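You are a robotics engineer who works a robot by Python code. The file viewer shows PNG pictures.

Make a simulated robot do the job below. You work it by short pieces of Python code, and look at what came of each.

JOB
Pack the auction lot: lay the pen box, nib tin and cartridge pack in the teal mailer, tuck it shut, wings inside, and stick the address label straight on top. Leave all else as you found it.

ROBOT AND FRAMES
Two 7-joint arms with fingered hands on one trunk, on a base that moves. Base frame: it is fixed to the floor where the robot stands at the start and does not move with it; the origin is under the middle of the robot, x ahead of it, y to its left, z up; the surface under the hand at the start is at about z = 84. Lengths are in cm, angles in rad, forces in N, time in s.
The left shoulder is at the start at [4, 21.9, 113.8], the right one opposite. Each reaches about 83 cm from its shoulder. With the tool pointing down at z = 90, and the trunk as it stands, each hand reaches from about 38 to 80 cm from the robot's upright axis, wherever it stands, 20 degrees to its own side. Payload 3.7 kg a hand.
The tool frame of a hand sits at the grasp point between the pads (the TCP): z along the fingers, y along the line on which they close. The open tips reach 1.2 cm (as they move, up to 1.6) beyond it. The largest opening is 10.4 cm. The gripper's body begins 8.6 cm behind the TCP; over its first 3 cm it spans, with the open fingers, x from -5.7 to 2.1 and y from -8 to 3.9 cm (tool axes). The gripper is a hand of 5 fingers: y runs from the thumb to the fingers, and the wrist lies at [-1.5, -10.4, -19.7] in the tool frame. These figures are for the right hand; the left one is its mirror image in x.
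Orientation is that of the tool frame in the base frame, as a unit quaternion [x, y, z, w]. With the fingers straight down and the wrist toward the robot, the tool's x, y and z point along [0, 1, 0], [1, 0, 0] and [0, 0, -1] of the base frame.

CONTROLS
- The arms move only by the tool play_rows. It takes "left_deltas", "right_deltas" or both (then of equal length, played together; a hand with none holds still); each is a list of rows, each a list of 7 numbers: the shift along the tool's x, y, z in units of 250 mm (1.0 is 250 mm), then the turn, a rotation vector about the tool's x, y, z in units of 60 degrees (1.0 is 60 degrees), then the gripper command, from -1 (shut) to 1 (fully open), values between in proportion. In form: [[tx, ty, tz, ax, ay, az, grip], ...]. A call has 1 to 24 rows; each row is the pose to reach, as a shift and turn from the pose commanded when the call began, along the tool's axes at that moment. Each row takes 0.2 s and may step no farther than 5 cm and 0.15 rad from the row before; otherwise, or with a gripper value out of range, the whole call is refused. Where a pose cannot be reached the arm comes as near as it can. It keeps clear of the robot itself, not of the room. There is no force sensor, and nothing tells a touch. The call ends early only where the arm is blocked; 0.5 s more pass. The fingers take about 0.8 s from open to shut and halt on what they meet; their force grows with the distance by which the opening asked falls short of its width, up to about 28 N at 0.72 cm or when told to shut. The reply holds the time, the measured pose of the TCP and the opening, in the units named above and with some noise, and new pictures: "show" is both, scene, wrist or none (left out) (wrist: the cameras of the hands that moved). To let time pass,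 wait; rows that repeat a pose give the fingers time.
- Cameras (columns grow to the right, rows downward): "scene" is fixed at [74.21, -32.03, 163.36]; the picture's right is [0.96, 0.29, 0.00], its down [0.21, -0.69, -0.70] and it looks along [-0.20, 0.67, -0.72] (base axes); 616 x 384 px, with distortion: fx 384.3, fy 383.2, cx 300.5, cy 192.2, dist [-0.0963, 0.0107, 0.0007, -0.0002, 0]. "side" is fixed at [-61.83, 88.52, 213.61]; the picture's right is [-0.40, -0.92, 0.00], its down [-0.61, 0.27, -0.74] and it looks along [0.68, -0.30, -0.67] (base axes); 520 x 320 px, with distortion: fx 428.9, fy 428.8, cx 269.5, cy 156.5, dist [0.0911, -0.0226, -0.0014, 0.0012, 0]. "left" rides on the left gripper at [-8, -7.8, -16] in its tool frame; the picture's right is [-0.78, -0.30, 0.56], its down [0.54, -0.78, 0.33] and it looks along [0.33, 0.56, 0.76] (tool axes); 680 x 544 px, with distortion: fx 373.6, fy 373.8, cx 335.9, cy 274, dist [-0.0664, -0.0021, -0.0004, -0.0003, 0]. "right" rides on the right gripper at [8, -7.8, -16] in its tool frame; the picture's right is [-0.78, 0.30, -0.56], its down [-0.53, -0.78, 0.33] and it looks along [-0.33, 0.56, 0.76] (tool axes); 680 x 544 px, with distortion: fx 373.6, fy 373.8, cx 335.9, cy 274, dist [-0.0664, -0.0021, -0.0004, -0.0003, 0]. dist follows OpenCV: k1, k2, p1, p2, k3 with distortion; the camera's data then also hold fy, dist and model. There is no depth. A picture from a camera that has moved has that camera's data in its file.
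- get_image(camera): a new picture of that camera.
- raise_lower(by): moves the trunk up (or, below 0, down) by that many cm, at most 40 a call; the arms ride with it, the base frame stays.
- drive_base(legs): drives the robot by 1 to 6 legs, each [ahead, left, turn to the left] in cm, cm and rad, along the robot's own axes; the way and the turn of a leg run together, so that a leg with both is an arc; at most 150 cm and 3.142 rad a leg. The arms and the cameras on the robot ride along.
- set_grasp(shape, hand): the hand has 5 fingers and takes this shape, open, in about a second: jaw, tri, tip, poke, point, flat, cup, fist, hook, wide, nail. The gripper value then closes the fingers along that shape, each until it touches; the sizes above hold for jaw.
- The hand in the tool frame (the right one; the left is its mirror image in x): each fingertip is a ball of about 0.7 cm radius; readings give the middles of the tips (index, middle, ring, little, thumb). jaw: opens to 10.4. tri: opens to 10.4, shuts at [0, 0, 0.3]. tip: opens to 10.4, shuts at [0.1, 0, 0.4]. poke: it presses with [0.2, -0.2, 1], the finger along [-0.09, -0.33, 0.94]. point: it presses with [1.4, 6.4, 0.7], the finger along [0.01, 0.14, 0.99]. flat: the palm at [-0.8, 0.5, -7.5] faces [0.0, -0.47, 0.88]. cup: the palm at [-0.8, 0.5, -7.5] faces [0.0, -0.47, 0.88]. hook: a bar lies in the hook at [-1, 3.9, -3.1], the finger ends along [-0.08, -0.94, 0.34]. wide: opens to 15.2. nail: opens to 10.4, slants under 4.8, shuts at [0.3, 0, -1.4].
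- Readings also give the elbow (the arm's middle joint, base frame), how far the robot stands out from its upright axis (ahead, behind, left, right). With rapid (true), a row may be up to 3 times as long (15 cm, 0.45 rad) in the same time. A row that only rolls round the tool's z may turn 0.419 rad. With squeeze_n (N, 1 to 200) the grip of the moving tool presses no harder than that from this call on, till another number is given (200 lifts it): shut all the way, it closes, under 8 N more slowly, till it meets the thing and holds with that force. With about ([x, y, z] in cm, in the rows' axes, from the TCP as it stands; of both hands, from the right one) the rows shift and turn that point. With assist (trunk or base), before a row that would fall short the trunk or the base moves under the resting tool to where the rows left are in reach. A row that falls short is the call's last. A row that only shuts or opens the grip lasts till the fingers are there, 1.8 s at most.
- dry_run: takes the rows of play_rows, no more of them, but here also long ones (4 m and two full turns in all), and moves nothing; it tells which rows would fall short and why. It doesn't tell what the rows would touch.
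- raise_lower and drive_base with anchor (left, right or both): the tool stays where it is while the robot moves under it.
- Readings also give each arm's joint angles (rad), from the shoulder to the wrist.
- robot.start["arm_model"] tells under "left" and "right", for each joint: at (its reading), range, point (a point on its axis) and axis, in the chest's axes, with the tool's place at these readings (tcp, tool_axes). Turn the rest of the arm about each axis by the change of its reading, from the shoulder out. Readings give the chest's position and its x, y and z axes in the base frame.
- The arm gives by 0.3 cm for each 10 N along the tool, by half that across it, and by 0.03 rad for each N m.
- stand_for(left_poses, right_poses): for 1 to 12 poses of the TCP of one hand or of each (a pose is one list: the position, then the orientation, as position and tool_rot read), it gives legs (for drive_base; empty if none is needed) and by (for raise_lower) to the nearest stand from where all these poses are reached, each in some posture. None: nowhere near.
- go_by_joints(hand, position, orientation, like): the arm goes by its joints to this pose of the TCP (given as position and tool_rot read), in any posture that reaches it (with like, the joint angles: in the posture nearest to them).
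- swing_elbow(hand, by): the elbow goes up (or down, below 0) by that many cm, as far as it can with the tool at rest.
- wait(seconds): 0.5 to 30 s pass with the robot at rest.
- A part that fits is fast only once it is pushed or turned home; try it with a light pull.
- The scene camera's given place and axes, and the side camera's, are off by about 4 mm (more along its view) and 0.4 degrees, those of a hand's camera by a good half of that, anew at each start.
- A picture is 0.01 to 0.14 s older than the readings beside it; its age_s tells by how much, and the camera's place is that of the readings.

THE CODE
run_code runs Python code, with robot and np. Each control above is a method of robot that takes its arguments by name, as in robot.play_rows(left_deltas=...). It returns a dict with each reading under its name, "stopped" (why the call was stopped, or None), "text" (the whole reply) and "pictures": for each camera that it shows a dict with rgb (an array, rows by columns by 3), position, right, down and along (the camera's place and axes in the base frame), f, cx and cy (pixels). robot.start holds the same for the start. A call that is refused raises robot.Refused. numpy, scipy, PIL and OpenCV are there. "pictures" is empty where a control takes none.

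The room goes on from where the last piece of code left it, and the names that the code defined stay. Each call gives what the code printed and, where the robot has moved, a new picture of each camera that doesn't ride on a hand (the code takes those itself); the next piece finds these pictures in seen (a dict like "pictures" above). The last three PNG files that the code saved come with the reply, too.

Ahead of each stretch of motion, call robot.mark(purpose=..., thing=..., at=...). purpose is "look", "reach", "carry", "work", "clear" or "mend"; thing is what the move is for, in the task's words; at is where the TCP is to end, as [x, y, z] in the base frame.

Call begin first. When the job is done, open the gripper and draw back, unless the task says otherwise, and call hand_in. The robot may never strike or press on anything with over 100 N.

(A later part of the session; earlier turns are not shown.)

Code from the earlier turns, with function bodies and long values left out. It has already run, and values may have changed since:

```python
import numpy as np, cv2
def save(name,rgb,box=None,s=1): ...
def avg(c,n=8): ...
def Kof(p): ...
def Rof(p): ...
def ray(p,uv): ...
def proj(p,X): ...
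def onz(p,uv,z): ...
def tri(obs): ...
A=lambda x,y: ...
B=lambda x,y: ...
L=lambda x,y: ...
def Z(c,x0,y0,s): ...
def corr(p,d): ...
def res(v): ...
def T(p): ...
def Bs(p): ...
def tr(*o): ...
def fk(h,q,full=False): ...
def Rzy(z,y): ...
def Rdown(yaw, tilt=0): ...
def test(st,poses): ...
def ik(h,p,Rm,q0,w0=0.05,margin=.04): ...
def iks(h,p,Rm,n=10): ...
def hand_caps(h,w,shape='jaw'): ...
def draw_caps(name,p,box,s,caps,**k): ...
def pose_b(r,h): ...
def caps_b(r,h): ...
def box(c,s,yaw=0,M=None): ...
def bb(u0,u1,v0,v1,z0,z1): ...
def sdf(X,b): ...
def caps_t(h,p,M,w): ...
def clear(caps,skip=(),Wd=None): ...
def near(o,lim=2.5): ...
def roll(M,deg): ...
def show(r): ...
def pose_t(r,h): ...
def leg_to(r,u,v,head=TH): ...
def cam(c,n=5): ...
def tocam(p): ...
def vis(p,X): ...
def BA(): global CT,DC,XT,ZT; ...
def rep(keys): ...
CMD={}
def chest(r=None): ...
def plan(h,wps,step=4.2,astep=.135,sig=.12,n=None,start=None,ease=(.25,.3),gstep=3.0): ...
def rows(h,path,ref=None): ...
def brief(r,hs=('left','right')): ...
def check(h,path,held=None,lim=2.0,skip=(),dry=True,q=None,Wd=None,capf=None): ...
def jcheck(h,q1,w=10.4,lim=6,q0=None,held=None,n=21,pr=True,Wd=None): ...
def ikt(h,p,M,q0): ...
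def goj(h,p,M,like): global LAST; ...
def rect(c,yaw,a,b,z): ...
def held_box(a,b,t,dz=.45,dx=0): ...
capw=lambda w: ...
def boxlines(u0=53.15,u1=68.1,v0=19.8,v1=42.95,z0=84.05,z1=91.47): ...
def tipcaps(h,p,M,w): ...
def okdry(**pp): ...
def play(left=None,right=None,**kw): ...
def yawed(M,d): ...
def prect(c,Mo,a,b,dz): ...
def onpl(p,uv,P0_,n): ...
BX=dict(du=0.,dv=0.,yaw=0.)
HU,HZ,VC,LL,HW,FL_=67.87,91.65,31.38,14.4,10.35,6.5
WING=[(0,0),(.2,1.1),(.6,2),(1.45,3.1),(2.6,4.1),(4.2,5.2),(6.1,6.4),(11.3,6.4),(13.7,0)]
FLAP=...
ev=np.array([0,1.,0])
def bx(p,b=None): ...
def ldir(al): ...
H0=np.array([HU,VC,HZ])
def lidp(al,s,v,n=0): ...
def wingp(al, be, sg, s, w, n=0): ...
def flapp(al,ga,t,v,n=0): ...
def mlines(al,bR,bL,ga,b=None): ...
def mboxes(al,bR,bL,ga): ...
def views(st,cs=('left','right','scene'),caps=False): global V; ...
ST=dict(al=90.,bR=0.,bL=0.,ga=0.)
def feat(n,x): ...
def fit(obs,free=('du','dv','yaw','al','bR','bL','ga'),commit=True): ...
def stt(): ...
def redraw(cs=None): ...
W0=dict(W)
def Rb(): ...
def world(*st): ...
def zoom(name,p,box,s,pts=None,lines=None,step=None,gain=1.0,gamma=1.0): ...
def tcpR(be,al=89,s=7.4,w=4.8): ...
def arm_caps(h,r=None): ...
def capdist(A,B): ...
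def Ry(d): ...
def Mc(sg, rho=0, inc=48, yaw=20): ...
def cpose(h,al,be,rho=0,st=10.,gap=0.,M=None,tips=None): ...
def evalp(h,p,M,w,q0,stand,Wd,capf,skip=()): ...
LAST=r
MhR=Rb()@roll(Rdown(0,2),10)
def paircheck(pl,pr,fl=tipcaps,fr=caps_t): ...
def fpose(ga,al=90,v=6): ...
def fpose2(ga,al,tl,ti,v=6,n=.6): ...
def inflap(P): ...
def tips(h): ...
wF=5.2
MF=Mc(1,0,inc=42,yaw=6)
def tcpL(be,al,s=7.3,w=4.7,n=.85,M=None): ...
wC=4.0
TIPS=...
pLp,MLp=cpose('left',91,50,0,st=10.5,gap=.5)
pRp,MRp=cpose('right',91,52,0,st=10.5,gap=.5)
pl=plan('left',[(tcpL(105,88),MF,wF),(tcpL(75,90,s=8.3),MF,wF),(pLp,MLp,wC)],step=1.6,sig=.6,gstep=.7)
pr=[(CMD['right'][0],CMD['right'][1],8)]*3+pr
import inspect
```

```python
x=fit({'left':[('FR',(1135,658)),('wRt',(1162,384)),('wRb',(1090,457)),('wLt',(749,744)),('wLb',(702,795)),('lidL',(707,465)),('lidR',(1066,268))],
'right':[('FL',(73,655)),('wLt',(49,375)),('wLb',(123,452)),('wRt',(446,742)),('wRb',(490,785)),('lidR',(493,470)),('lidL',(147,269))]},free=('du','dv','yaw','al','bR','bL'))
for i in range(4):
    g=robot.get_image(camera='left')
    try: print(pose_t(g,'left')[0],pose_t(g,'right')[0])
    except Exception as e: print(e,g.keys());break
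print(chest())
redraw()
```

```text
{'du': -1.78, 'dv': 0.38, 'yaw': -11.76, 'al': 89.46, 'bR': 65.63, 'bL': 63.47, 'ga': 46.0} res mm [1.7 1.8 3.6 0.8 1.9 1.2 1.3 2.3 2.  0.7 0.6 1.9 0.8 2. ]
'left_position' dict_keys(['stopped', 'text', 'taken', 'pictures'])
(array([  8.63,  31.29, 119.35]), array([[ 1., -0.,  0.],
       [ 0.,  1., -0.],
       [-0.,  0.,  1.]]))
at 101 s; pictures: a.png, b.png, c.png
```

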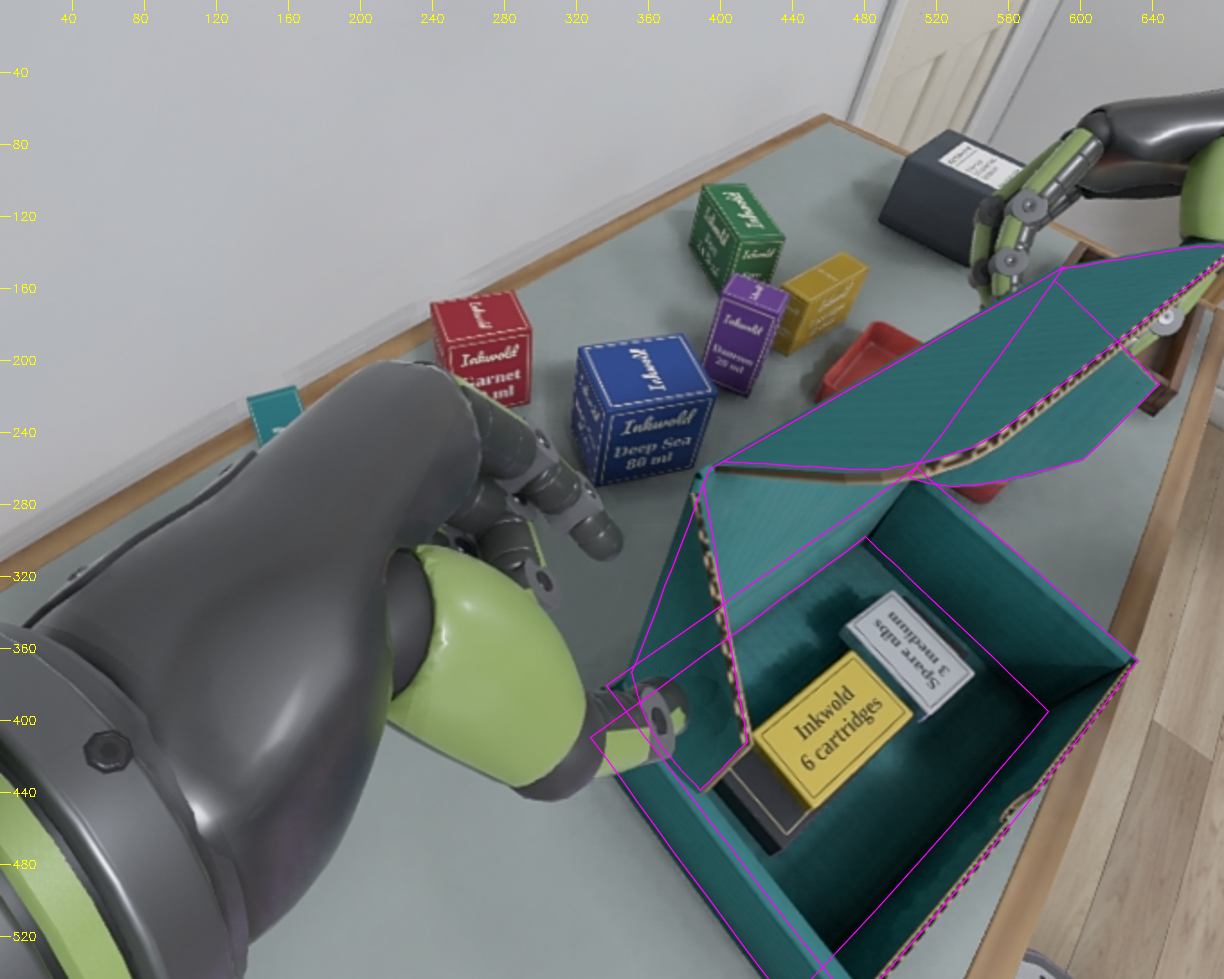

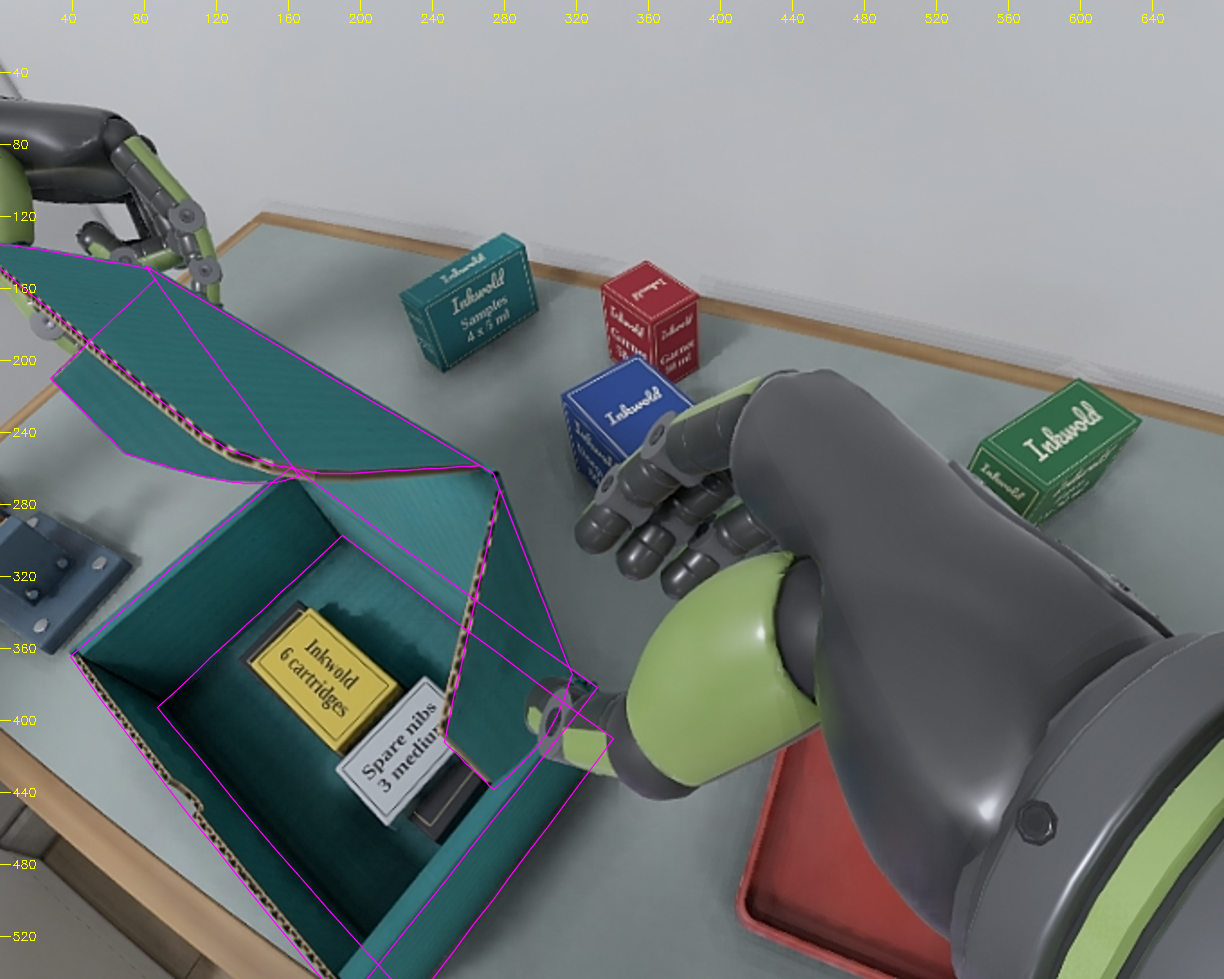

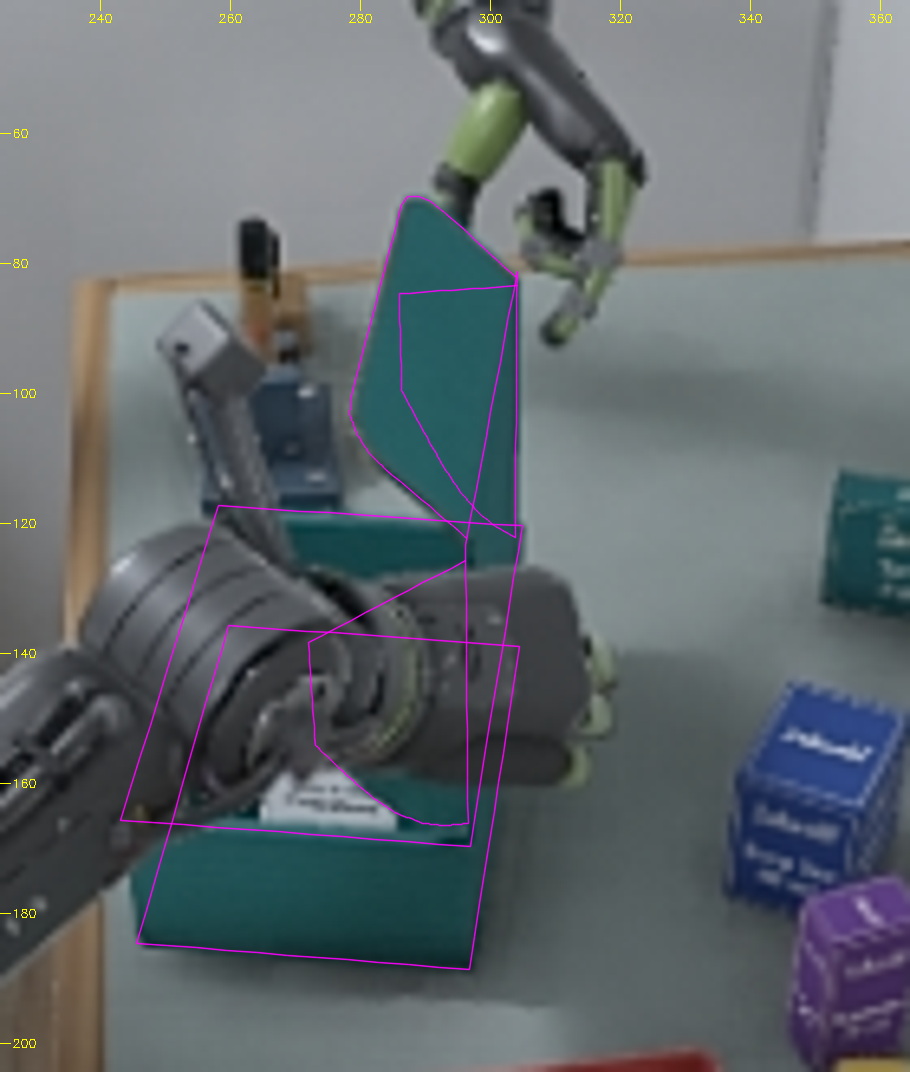

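```python
def hand_from_cam(h,p):
    sg=1 if h=='right' else -1
    Rc_=np.array([[-0.78,0.30*sg,-0.56*sg],[-0.535*sg,-0.78,0.33],[-0.33*sg,0.56,0.76]]).T
    U,_,Vt=np.linalg.svd(Rc_);Rc_=U@Vt
    M=Rof(p)@Rc_.T;return p['position']-M@np.array([8*sg,-7.8,-16]),M
for h in('left','right'):
    p=cam(h,12);print(h,p['position'],'exp',CMD[h][0]+CMD[h][1]@np.array([8 if h=='right' else -8,-7.8,-16]))
def binv(p):
    c=np.array([60.63,VC,0]);return (np.array(p,float)-c-[BX['du'],BX['dv'],0])@Rb()+c
def cinfo(h,al,be,p,M):
    sg=1 if h=='left' else -1;ix,th=TIPS[h];e,ni=ldir(al);b=np.radians(be);d=np.cos(b)*sg*ev+np.sin(b)*ni
    I=binv(p+M@ix)-lidp(al,0,sg*HW);Tq=binv(p+M@th)-lidp(al,0,sg*HW)
    return 'index s %.1f inset %.1f | thumb s %.1f w %.1f z %.1f v %.1f'%(I@e,-sg*I[1],Tq@e,Tq@d,(p+M@th)[2],sg*Tq[1])
for al,be,st in[(90,65,10.6),(90,80,10.6),(89,98,10.6),(75,98,10.3),(60,98,10.),(50,98,9.7),(42,98,9.5),(35,98,9.3)]:
    for h in('left','right'):
        p,M=cpose(h,al,be,.5*(90-al),st);print(h,al,be,p,cinfo(h,al,be,p,M))
```

```text
left [ 63.62  51.85 119.64] exp [ 63.52  52.07 119.66]
right [ 55.35  11.2  119.83] exp [ 55.31  11.44 119.65]
left 90 65 [ 67.01  42.8  102.45] index s 10.6 inset -1.0 | thumb s 10.6 w 4.9 z 102.2 v 2.9
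right 90 65 [ 62.08  18.42 102.45] index s 10.9 inset -0.5 | thumb s 10.6 w 4.8 z 102.2 v 2.8
left 90 80 [ 66.75  41.56 102.45] index s 10.6 inset 0.3 | thumb s 10.6 w 4.3 z 102.2 v 1.6
right 90 80 [ 62.33  19.63 102.45] index s 10.9 inset 0.8 | thumb s 10.6 w 4.2 z 102.2 v 1.6
left 89 98 [ 66.3   40.31 102.4 ] index s 10.5 inset 1.6 | thumb s 10.6 w 4.0 z 102.2 v 0.3
right 89 98 [ 62.4  20.9 102.4] index s 10.8 inset 2.0 | thumb s 10.6 w 3.9 z 102.2 v 0.3
left 75 98 [ 64.01  40.8  101.09] index s 9.6 inset 1.6 | thumb s 10.3 w 4.0 z 100.5 v 0.3
right 75 98 [ 60.06  21.39 101.11] index s 10.0 inset 2.0 | thumb s 10.3 w 3.9 z 100.6 v 0.3
left 60 98 [62.15 41.2  99.21] index s 8.7 inset 1.6 | thumb s 10.0 w 3.9 z 98.3 v 0.3
right 60 98 [58.15 21.78 99.24] index s 9.0 inset 2.0 | thumb s 10.0 w 3.8 z 98.4 v 0.3
left 50 98 [61.34 41.39 97.72] index s 8.0 inset 1.6 | thumb s 9.7 w 3.7 z 96.6 v 0.3
right 50 98 [57.31 21.94 97.73] index s 8.3 inset 2.0 | thumb s 9.7 w 3.7 z 96.6 v 0.3
left 42 98 [60.91 41.5  96.52] index s 7.5 inset 1.5 | thumb s 9.5 w 3.6 z 95.3 v 0.4
right 42 98 [56.85 22.02 96.52] index s 7.8 inset 2.0 | thumb s 9.5 w 3.6 z 95.3 v 0.4
left 35 98 [60.71 41.56 95.47] index s 7.0 inset 1.5 | thumb s 9.3 w 3.5 z 94.1 v 0.4
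right 35 98 [56.63 22.05 95.45] index s 7.3 inset 2.0 | thumb s 9.3 w 3.5 z 94.1 v 0.4
at 101 s; pictures: none, as the robot has not moved
```

```python
for h,o in(('left',(.08,-.24,.02)),('right',(.03,-.27,.08))): CMD[h]=(CMD[h][0]+np.array(o),CMD[h][1])
ARC=[(89.5,66,0,10.7,.3),(89,84,0,10.6,.1),(87,98,1,10.55,0),(80,99,4.5,10.4,0),(70,99,9,10.2,0),(60,99,13.5,10.05,0),(50,97,17.5,9.9,0),(40,92,20.5,9.8,0),(31,88,22.5,9.8,0)]
P1={}
for h in('left','right'):
    wp=[cpose(h,al,be,rho,st,gap)+(wC,.28 if i<3 else .3) for i,(al,be,rho,st,gap) in enumerate(ARC)]
    for (al,be,*_),w in zip(ARC,wp): print(h,al,be,w[0],cinfo(h,al,be,w[0],w[1]))
    P1[h]=wp
SK=('lid','flap','wingR','wingL','wingR2','wingL2')
for h in P1:
    path=plan(h,P1[h],sig=.03);print(len(path))
    check(h,path,lim=3.5,skip=SK,Wd=world(31,88,88,46),capf=tipcaps if h=='left' else None)
print(W0.keys())
```

```text
left 89.5 66 [ 67.17  42.54 102.52] index s 10.6 inset -0.7 | thumb s 10.7 w 4.6 z 102.3 v 2.7
left 89 84 [ 66.61  41.27 102.38] index s 10.5 inset 0.6 | thumb s 10.6 w 4.1 z 102.2 v 1.3
left 87 98 [ 65.95  40.39 102.22] index s 10.4 inset 1.6 | thumb s 10.5 w 4.0 z 102.0 v 0.3
left 80 99 [ 64.77  40.56 101.59] index s 9.9 inset 1.7 | thumb s 10.4 w 4.0 z 101.2 v 0.2
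left 70 99 [ 63.33  40.88 100.47] index s 9.2 inset 1.7 | thumb s 10.2 w 3.9 z 99.9 v 0.2
left 60 99 [62.16 41.14 99.21] index s 8.6 inset 1.6 | thumb s 10.0 w 3.8 z 98.4 v 0.3
left 50 97 [61.34 41.47 97.81] index s 8.0 inset 1.5 | thumb s 9.9 w 3.7 z 96.8 v 0.4
left 40 92 [60.85 41.91 96.4 ] index s 7.3 inset 1.2 | thumb s 9.8 w 3.4 z 95.3 v 0.7
left 31 88 [60.59 42.2  95.2 ] index s 6.8 inset 0.9 | thumb s 9.8 w 3.2 z 94.0 v 1.0
right 89.5 66 [ 62.32  18.6  102.52] index s 10.9 inset -0.3 | thumb s 10.7 w 4.4 z 102.3 v 2.6
right 89 84 [ 62.3   19.94 102.38] index s 10.8 inset 1.1 | thumb s 10.6 w 4.0 z 102.2 v 1.3
right 87 98 [ 62.04  20.98 102.22] index s 10.7 inset 2.0 | thumb s 10.5 w 3.9 z 102.0 v 0.3
right 80 99 [ 60.86  21.3  101.61] index s 10.2 inset 2.1 | thumb s 10.4 w 3.9 z 101.2 v 0.2
right 70 99 [ 59.39  21.6  100.49] index s 9.6 inset 2.1 | thumb s 10.2 w 3.9 z 99.9 v 0.3
right 60 99 [58.18 21.83 99.23] index s 9.0 inset 2.1 | thumb s 10.0 w 3.8 z 98.4 v 0.3
right 50 97 [57.26 21.87 97.82] index s 8.3 inset 1.9 | thumb s 9.9 w 3.6 z 96.8 v 0.4
right 40 92 [56.61 21.67 96.37] index s 7.7 inset 1.6 | thumb s 9.8 w 3.5 z 95.3 v 0.7
right 31 88 [56.24 21.51 95.14] index s 7.2 inset 1.4 | thumb s 9.8 w 3.2 z 93.9 v 1.0
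15
left 15 rows; ik err 0.0 q end [ 1.08  0.93 -1.32  1.62  2.19 -0.49 -0.42] elbow [ 30.62  77.35 110.32] 
   near {'visepen': (1.6, 'wrist', 14), 'sideL': (1.8, 'th', 14)}
   dry: every row is in reach
15
right 15 rows; ik err 0.0 q end [ 0.63  0.97 -0.92  2.11  0.57 -0.57  1.14] elbow [ 24.92 -16.07 104.42] 
   near {'sideR': (1.6, 'th', 14)}
   dry: every row is in reach
dict_keys(['table', 'wall', 'front', 'back', 'sideR', 'sideL', 'lid', 'wingR', 'wingL', 'vise', 'visepost', 'visepen', 'teal', 'red', 'blue', 'purple', 'yellow', 'green', 'redtray', 'wood', 'inks', 'disp', 'penbox', 'tin', 'pack'])
at 101 s; pictures: scene, side
```

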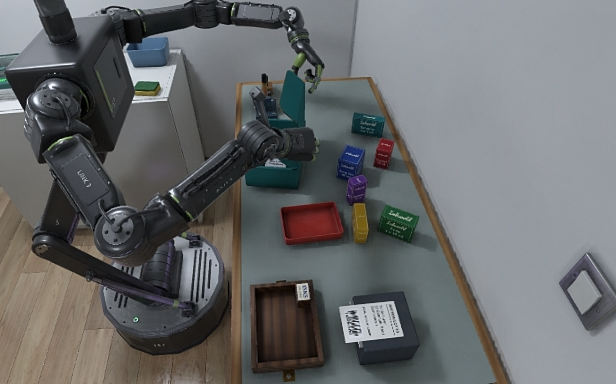

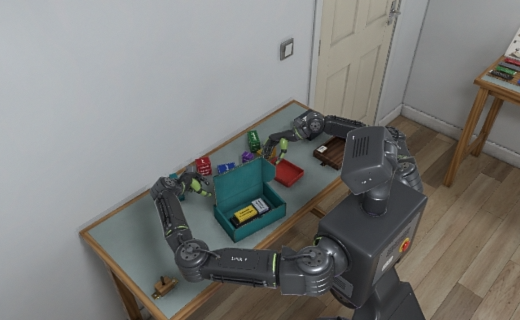

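```python
def both(wl,wr,**kw):
    a=plan('left',wl,**kw);b=plan('right',wr,**kw);n=max(len(a),len(b))
    return plan('left',wl,n=n,**kw),plan('right',wr,n=n,**kw)
a,b=both(P1['left'][:6],P1['right'][:6],sig=.04);print(len(a))
robot.mark(purpose='work',thing='wings and lid of the teal mailer',at=Bs(P1['right'][-1][0]).tolist())
r=play(left=a,right=b)
ST.update(al=60.,bR=98.,bL=98.)
views(stt())
```

```text
11
t 104.0 stopped: None
left [62.11 41.13 99.11] err [-0.05 -0.01 -0.1 ] rot err [-0.11 -0.02  0.09] w 4.06 elbow [ 33.26  76.25 113.37] q [1.272, 0.86, -1.391, 1.55, 2.112, -0.639, -0.131]
   tips [[64.31, 39.38, 99.41], [63.08, 44.72, 102.18], [63.82, 46.39, 101.83], [64.55, 47.51, 101.62], [59.78, 42.38, 98.27]]
right [58.35 21.77 99.26] err [ 0.17 -0.07  0.03] rot err [ 0.02 -0.1   0.15] w 4.13 elbow [ 28.39 -15.55 107.63] q [0.878, 0.965, -0.997, 2.044, 0.941, -0.681, 1.066]
   tips [[60.83, 22.96, 99.86], [61.2, 21.63, 98.86], [61.63, 20.14, 98.18], [62.25, 18.24, 98.31], [55.54, 21.57, 98.3]]
at 104 s; pictures: scene, side, a.png, b.png, c.png
```

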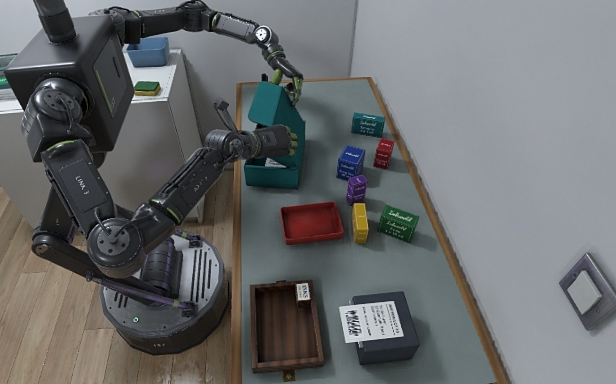

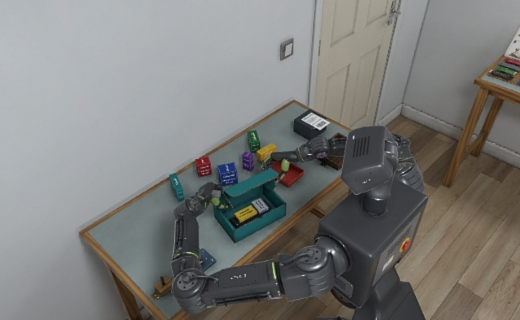

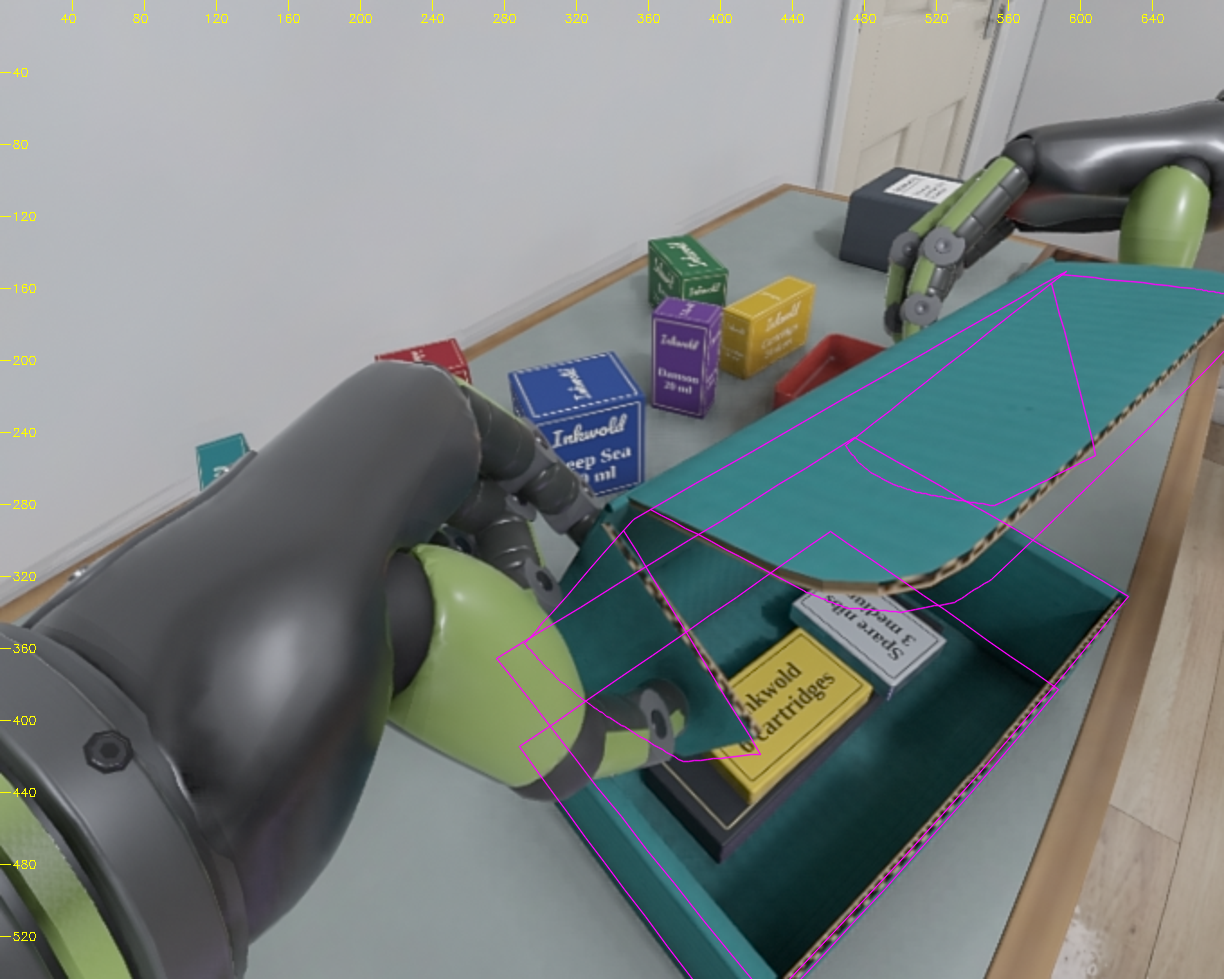

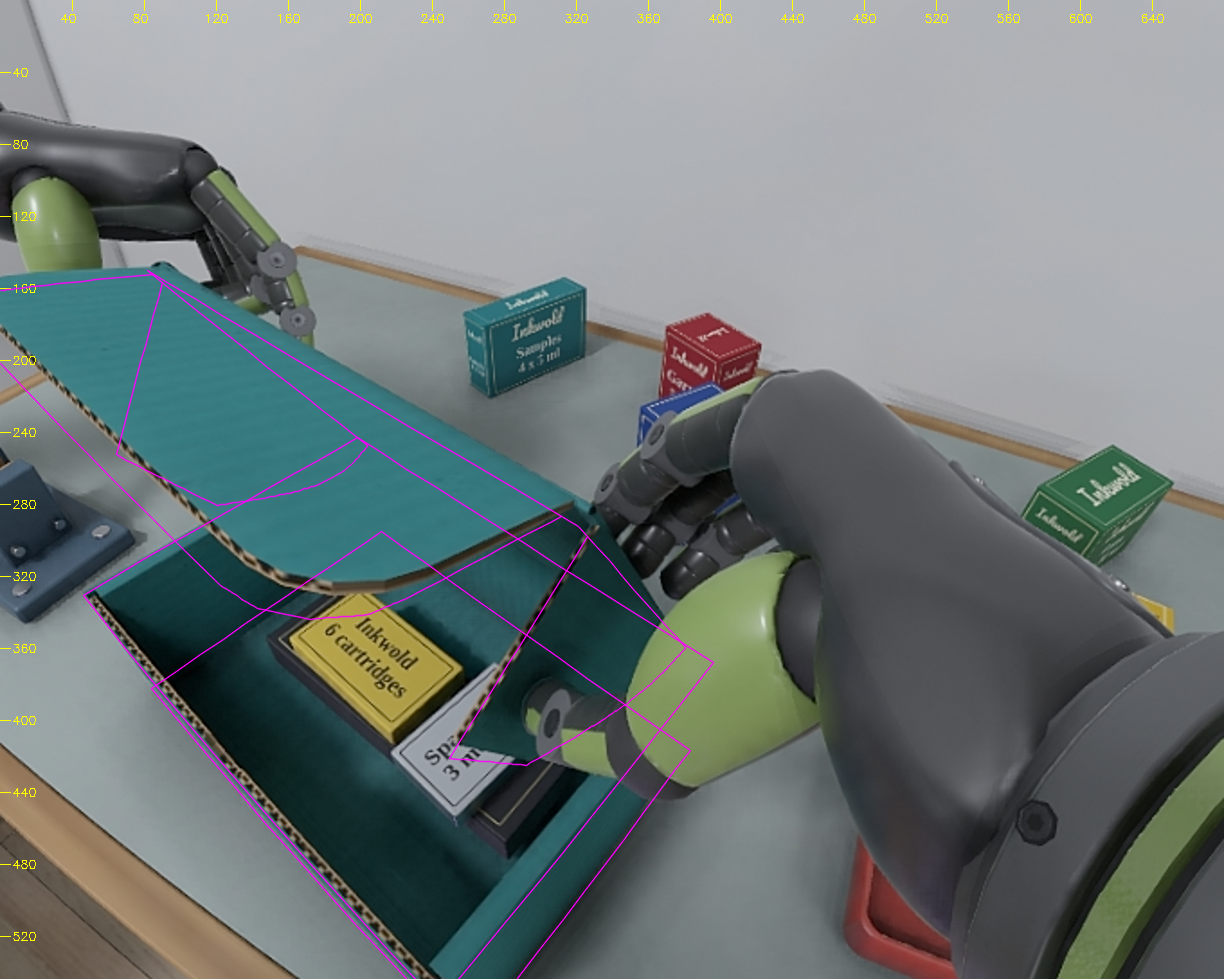

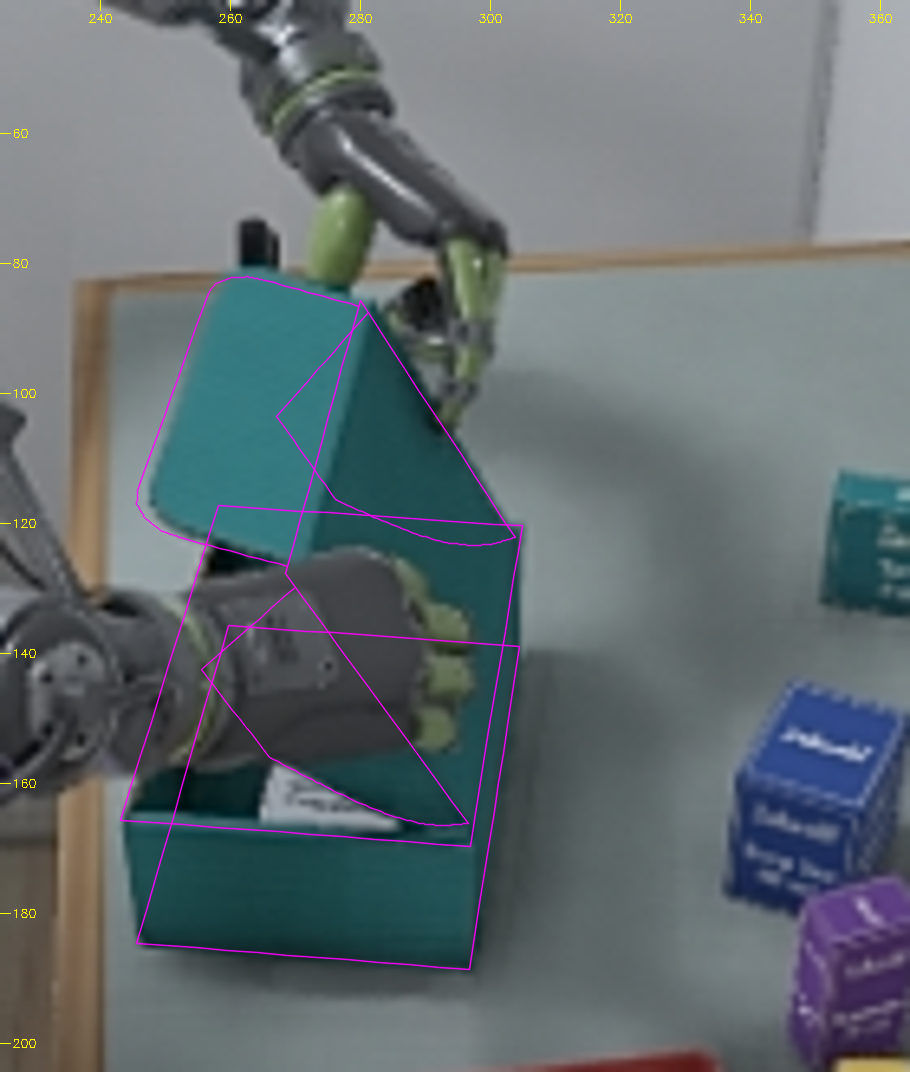

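```python
ARC2=[(50,98,16.5,9.95,0),(40,93,19,9.9,0),(29,89,20,10.,0)]
P2={h:[cpose(h,al,be,rho,st,gap)+(wC,.3) for al,be,rho,st,gap in ARC2] for h in('left','right')}
a,b=both(P2['left'],P2['right'],sig=.06);print(len(a))
for h,p in(('left',a),('right',b)):
    print(cinfo(h,29,89,*P2[h][-1][:2]))
    check(h,p,lim=3.5,skip=SK,Wd=world(31,88,88,46),capf=tipcaps if h=='left' else None,dry=False)
r=play(left=a,right=b)
ST.update(al=31.,bR=88.,bL=88.)
views(stt())
```

```text
6
index s 6.7 inset 1.0 | thumb s 10.0 w 2.9 z 94.0 v 0.9
left 6 rows; ik err 0.0 q end [ 1.09  0.92 -1.32  1.61  2.16 -0.52 -0.36] elbow [ 30.89  77.11 110.42] 
   near {'sideL': (1.7, 'th', 5), 'visepen': (1.8, 'wrist', 5)}
index s 7.0 inset 1.4 | thumb s 10.0 w 3.0 z 93.9 v 0.9
right 6 rows; ik err 0.0 q end [ 0.67  0.98 -0.96  2.1   0.62 -0.57  1.15] elbow [ 25.41 -16.19 105.06] 
   near {'sideR': (1.5, 'th', 5)}
t 105.9 stopped: None
left [60.54 42.15 95.18] err [ 0.04 -0.    0.12] rot err [0.12 0.1  0.02] w 3.83 elbow [ 30.85  77.62 110.64] q [1.124, 0.922, -1.358, 1.62, 2.161, -0.508, -0.346]
   tips [[62.57, 40.61, 95.71], [61.17, 45.8, 98.27], [61.95, 47.46, 97.97], [62.7, 48.59, 97.82], [58.31, 43.39, 94.07]]
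right [56.19 21.7  95.3 ] err [0.03 0.11 0.33] rot err [-0.02 -0.34  0.11] w 3.81 elbow [ 25.14 -16.16 105.44] q [0.67, 0.986, -0.958, 2.108, 0.628, -0.565, 1.148]
   tips [[58.48, 22.88, 96.11], [59.33, 21.54, 95.32], [59.57, 20.05, 94.65], [60.16, 18.15, 94.89], [53.69, 21.54, 94.08]]
at 106 s; pictures: scene, side, a.png, b.png, c.png
```

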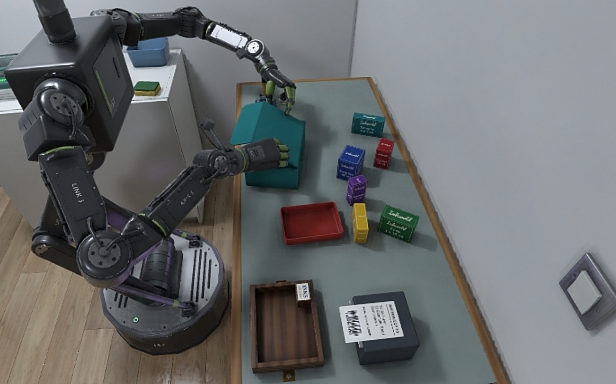

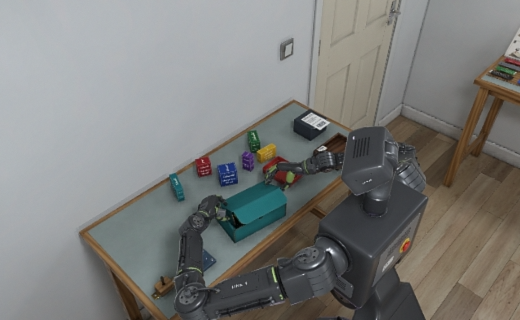

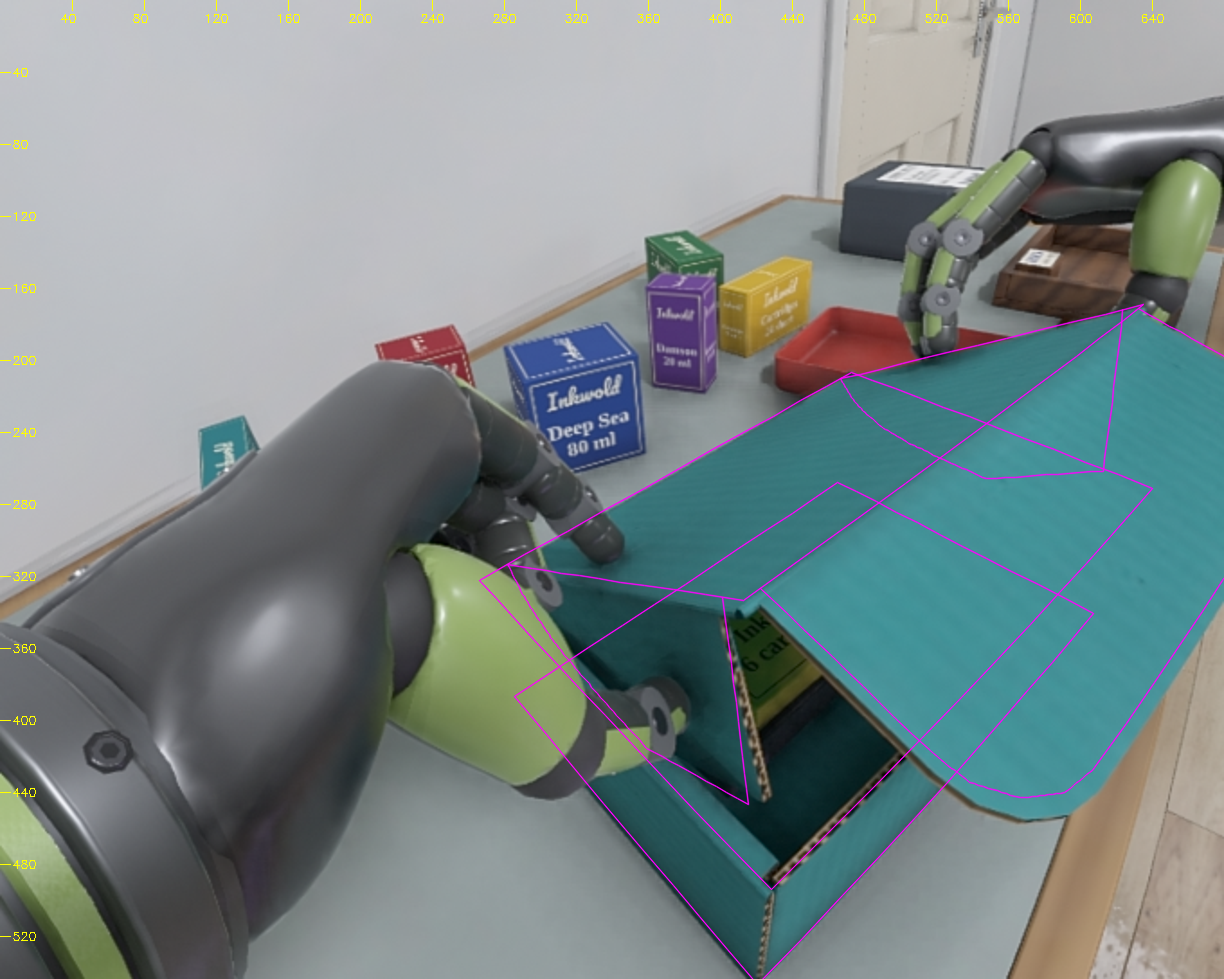

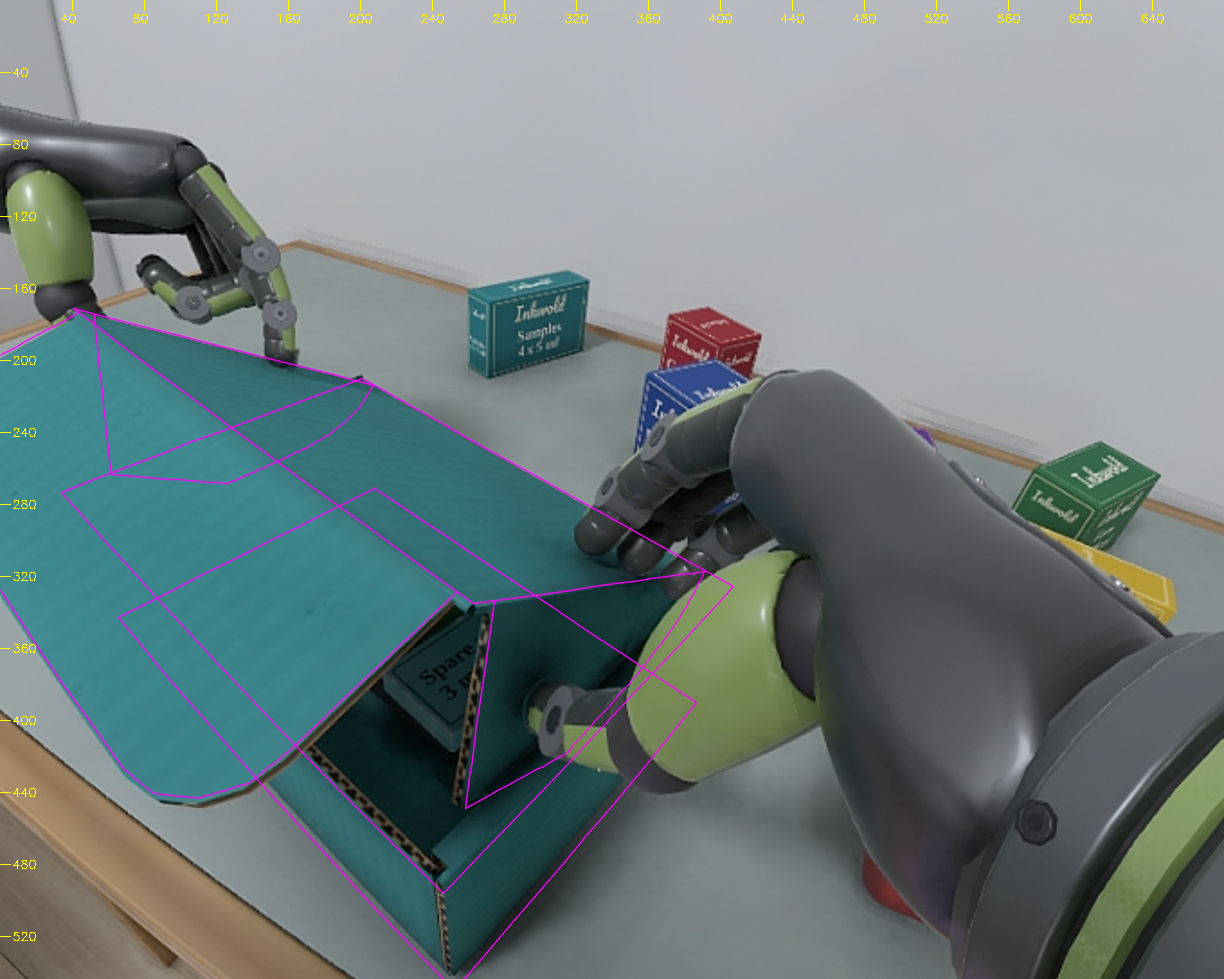

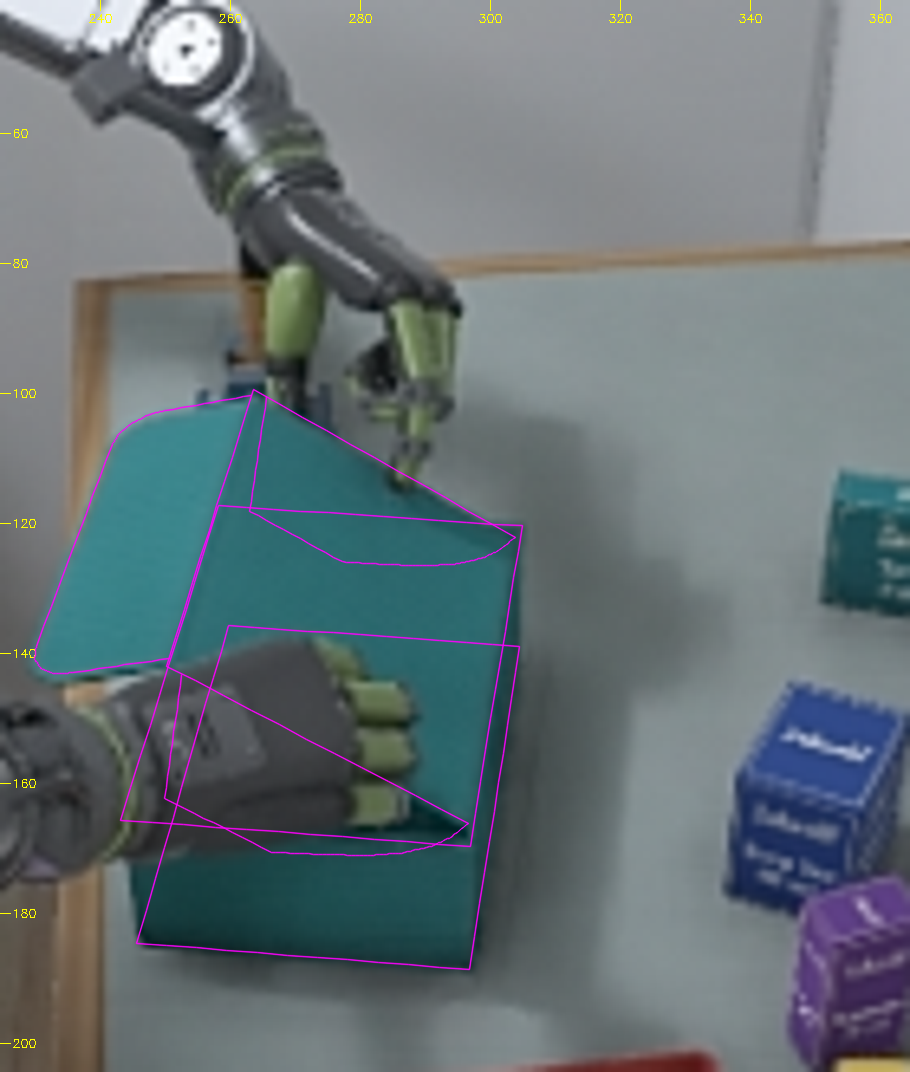

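```python
ST['ga']=46.
x=fit({'left':[('FL',(772,884)),('FLb',(760,977)),('lidL',(745,611)),('hR',(849,374)),('wLt',(766,800)),('lidR',(1143,308))],
'right':[('FR',(441,880)),('FRb',(452,974)),('lidR',(471,607)),('hL',(361,379)),('wRt',(458,803)),('lidL',(78,311))]},free=('du','dv','yaw','al','bR','bL'))
for h in('left','right'):
    print(h,V[h]['position']-(CMD[h][0]+CMD[h][1]@np.array([8 if h=='right' else -8,-7.8,-16])))
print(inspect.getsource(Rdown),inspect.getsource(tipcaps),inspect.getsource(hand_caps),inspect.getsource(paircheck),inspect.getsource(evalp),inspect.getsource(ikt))
print(FLAP,WING,H0,LL,HW,FL_)
for h in('left','right'):
    p,M=pose_t(LAST,h);print(h,((tips(h)-p)@M).round(2))
redraw()
```

```text
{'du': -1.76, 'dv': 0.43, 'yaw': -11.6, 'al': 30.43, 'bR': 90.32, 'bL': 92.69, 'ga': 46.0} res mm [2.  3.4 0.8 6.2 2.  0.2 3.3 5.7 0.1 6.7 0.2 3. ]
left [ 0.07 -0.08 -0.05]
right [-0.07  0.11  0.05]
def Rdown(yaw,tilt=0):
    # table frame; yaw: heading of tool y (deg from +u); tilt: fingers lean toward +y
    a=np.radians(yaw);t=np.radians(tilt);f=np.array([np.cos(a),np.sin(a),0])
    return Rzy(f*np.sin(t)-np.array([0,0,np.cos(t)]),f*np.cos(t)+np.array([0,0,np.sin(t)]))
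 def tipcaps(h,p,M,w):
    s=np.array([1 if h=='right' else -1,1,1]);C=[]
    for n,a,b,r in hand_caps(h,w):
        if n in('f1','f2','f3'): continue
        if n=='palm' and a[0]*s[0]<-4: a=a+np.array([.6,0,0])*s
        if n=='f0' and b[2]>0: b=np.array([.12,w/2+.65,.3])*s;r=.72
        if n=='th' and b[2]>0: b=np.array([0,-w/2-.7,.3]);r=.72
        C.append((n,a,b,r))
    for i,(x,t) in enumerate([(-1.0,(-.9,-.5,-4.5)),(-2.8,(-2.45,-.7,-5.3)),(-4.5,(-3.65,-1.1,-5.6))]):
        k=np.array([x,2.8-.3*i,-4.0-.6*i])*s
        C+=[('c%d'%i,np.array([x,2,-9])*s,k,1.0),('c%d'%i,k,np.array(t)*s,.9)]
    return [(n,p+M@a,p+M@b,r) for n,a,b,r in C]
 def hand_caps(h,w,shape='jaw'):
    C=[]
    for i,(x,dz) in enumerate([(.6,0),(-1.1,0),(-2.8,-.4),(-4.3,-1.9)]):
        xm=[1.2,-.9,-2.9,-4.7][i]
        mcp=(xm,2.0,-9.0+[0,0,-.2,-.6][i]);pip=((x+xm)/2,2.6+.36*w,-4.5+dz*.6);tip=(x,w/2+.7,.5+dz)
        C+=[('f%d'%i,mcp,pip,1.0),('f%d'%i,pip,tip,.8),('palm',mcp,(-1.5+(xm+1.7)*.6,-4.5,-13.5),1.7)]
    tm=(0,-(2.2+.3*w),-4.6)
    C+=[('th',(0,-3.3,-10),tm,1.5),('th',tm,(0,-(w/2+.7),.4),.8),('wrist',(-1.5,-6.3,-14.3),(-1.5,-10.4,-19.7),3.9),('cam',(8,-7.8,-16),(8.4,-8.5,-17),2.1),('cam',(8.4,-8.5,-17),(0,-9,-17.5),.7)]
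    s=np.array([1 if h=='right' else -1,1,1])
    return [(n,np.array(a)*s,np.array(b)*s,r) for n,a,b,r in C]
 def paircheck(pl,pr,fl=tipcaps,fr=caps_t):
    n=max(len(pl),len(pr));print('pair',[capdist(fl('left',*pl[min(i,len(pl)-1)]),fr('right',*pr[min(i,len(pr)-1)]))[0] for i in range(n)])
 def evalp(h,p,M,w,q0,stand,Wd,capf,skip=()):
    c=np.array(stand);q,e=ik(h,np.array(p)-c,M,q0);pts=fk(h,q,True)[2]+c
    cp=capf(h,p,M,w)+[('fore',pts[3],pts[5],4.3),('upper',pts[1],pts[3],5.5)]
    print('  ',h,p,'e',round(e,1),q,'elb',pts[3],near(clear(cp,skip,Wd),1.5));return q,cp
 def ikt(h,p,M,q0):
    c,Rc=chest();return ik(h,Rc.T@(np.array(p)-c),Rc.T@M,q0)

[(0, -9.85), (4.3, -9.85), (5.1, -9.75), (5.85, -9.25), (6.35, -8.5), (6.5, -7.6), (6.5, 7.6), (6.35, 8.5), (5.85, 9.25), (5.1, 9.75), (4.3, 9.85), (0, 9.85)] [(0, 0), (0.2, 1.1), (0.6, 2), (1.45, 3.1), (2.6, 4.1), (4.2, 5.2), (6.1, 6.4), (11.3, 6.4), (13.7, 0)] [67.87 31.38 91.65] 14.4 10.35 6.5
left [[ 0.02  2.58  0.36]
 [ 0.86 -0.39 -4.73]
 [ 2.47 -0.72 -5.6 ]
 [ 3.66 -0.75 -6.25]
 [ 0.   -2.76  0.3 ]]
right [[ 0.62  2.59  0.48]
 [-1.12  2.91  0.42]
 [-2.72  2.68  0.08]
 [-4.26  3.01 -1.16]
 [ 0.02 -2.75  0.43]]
at 106 s; pictures: a.png, b.png, c.png
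```

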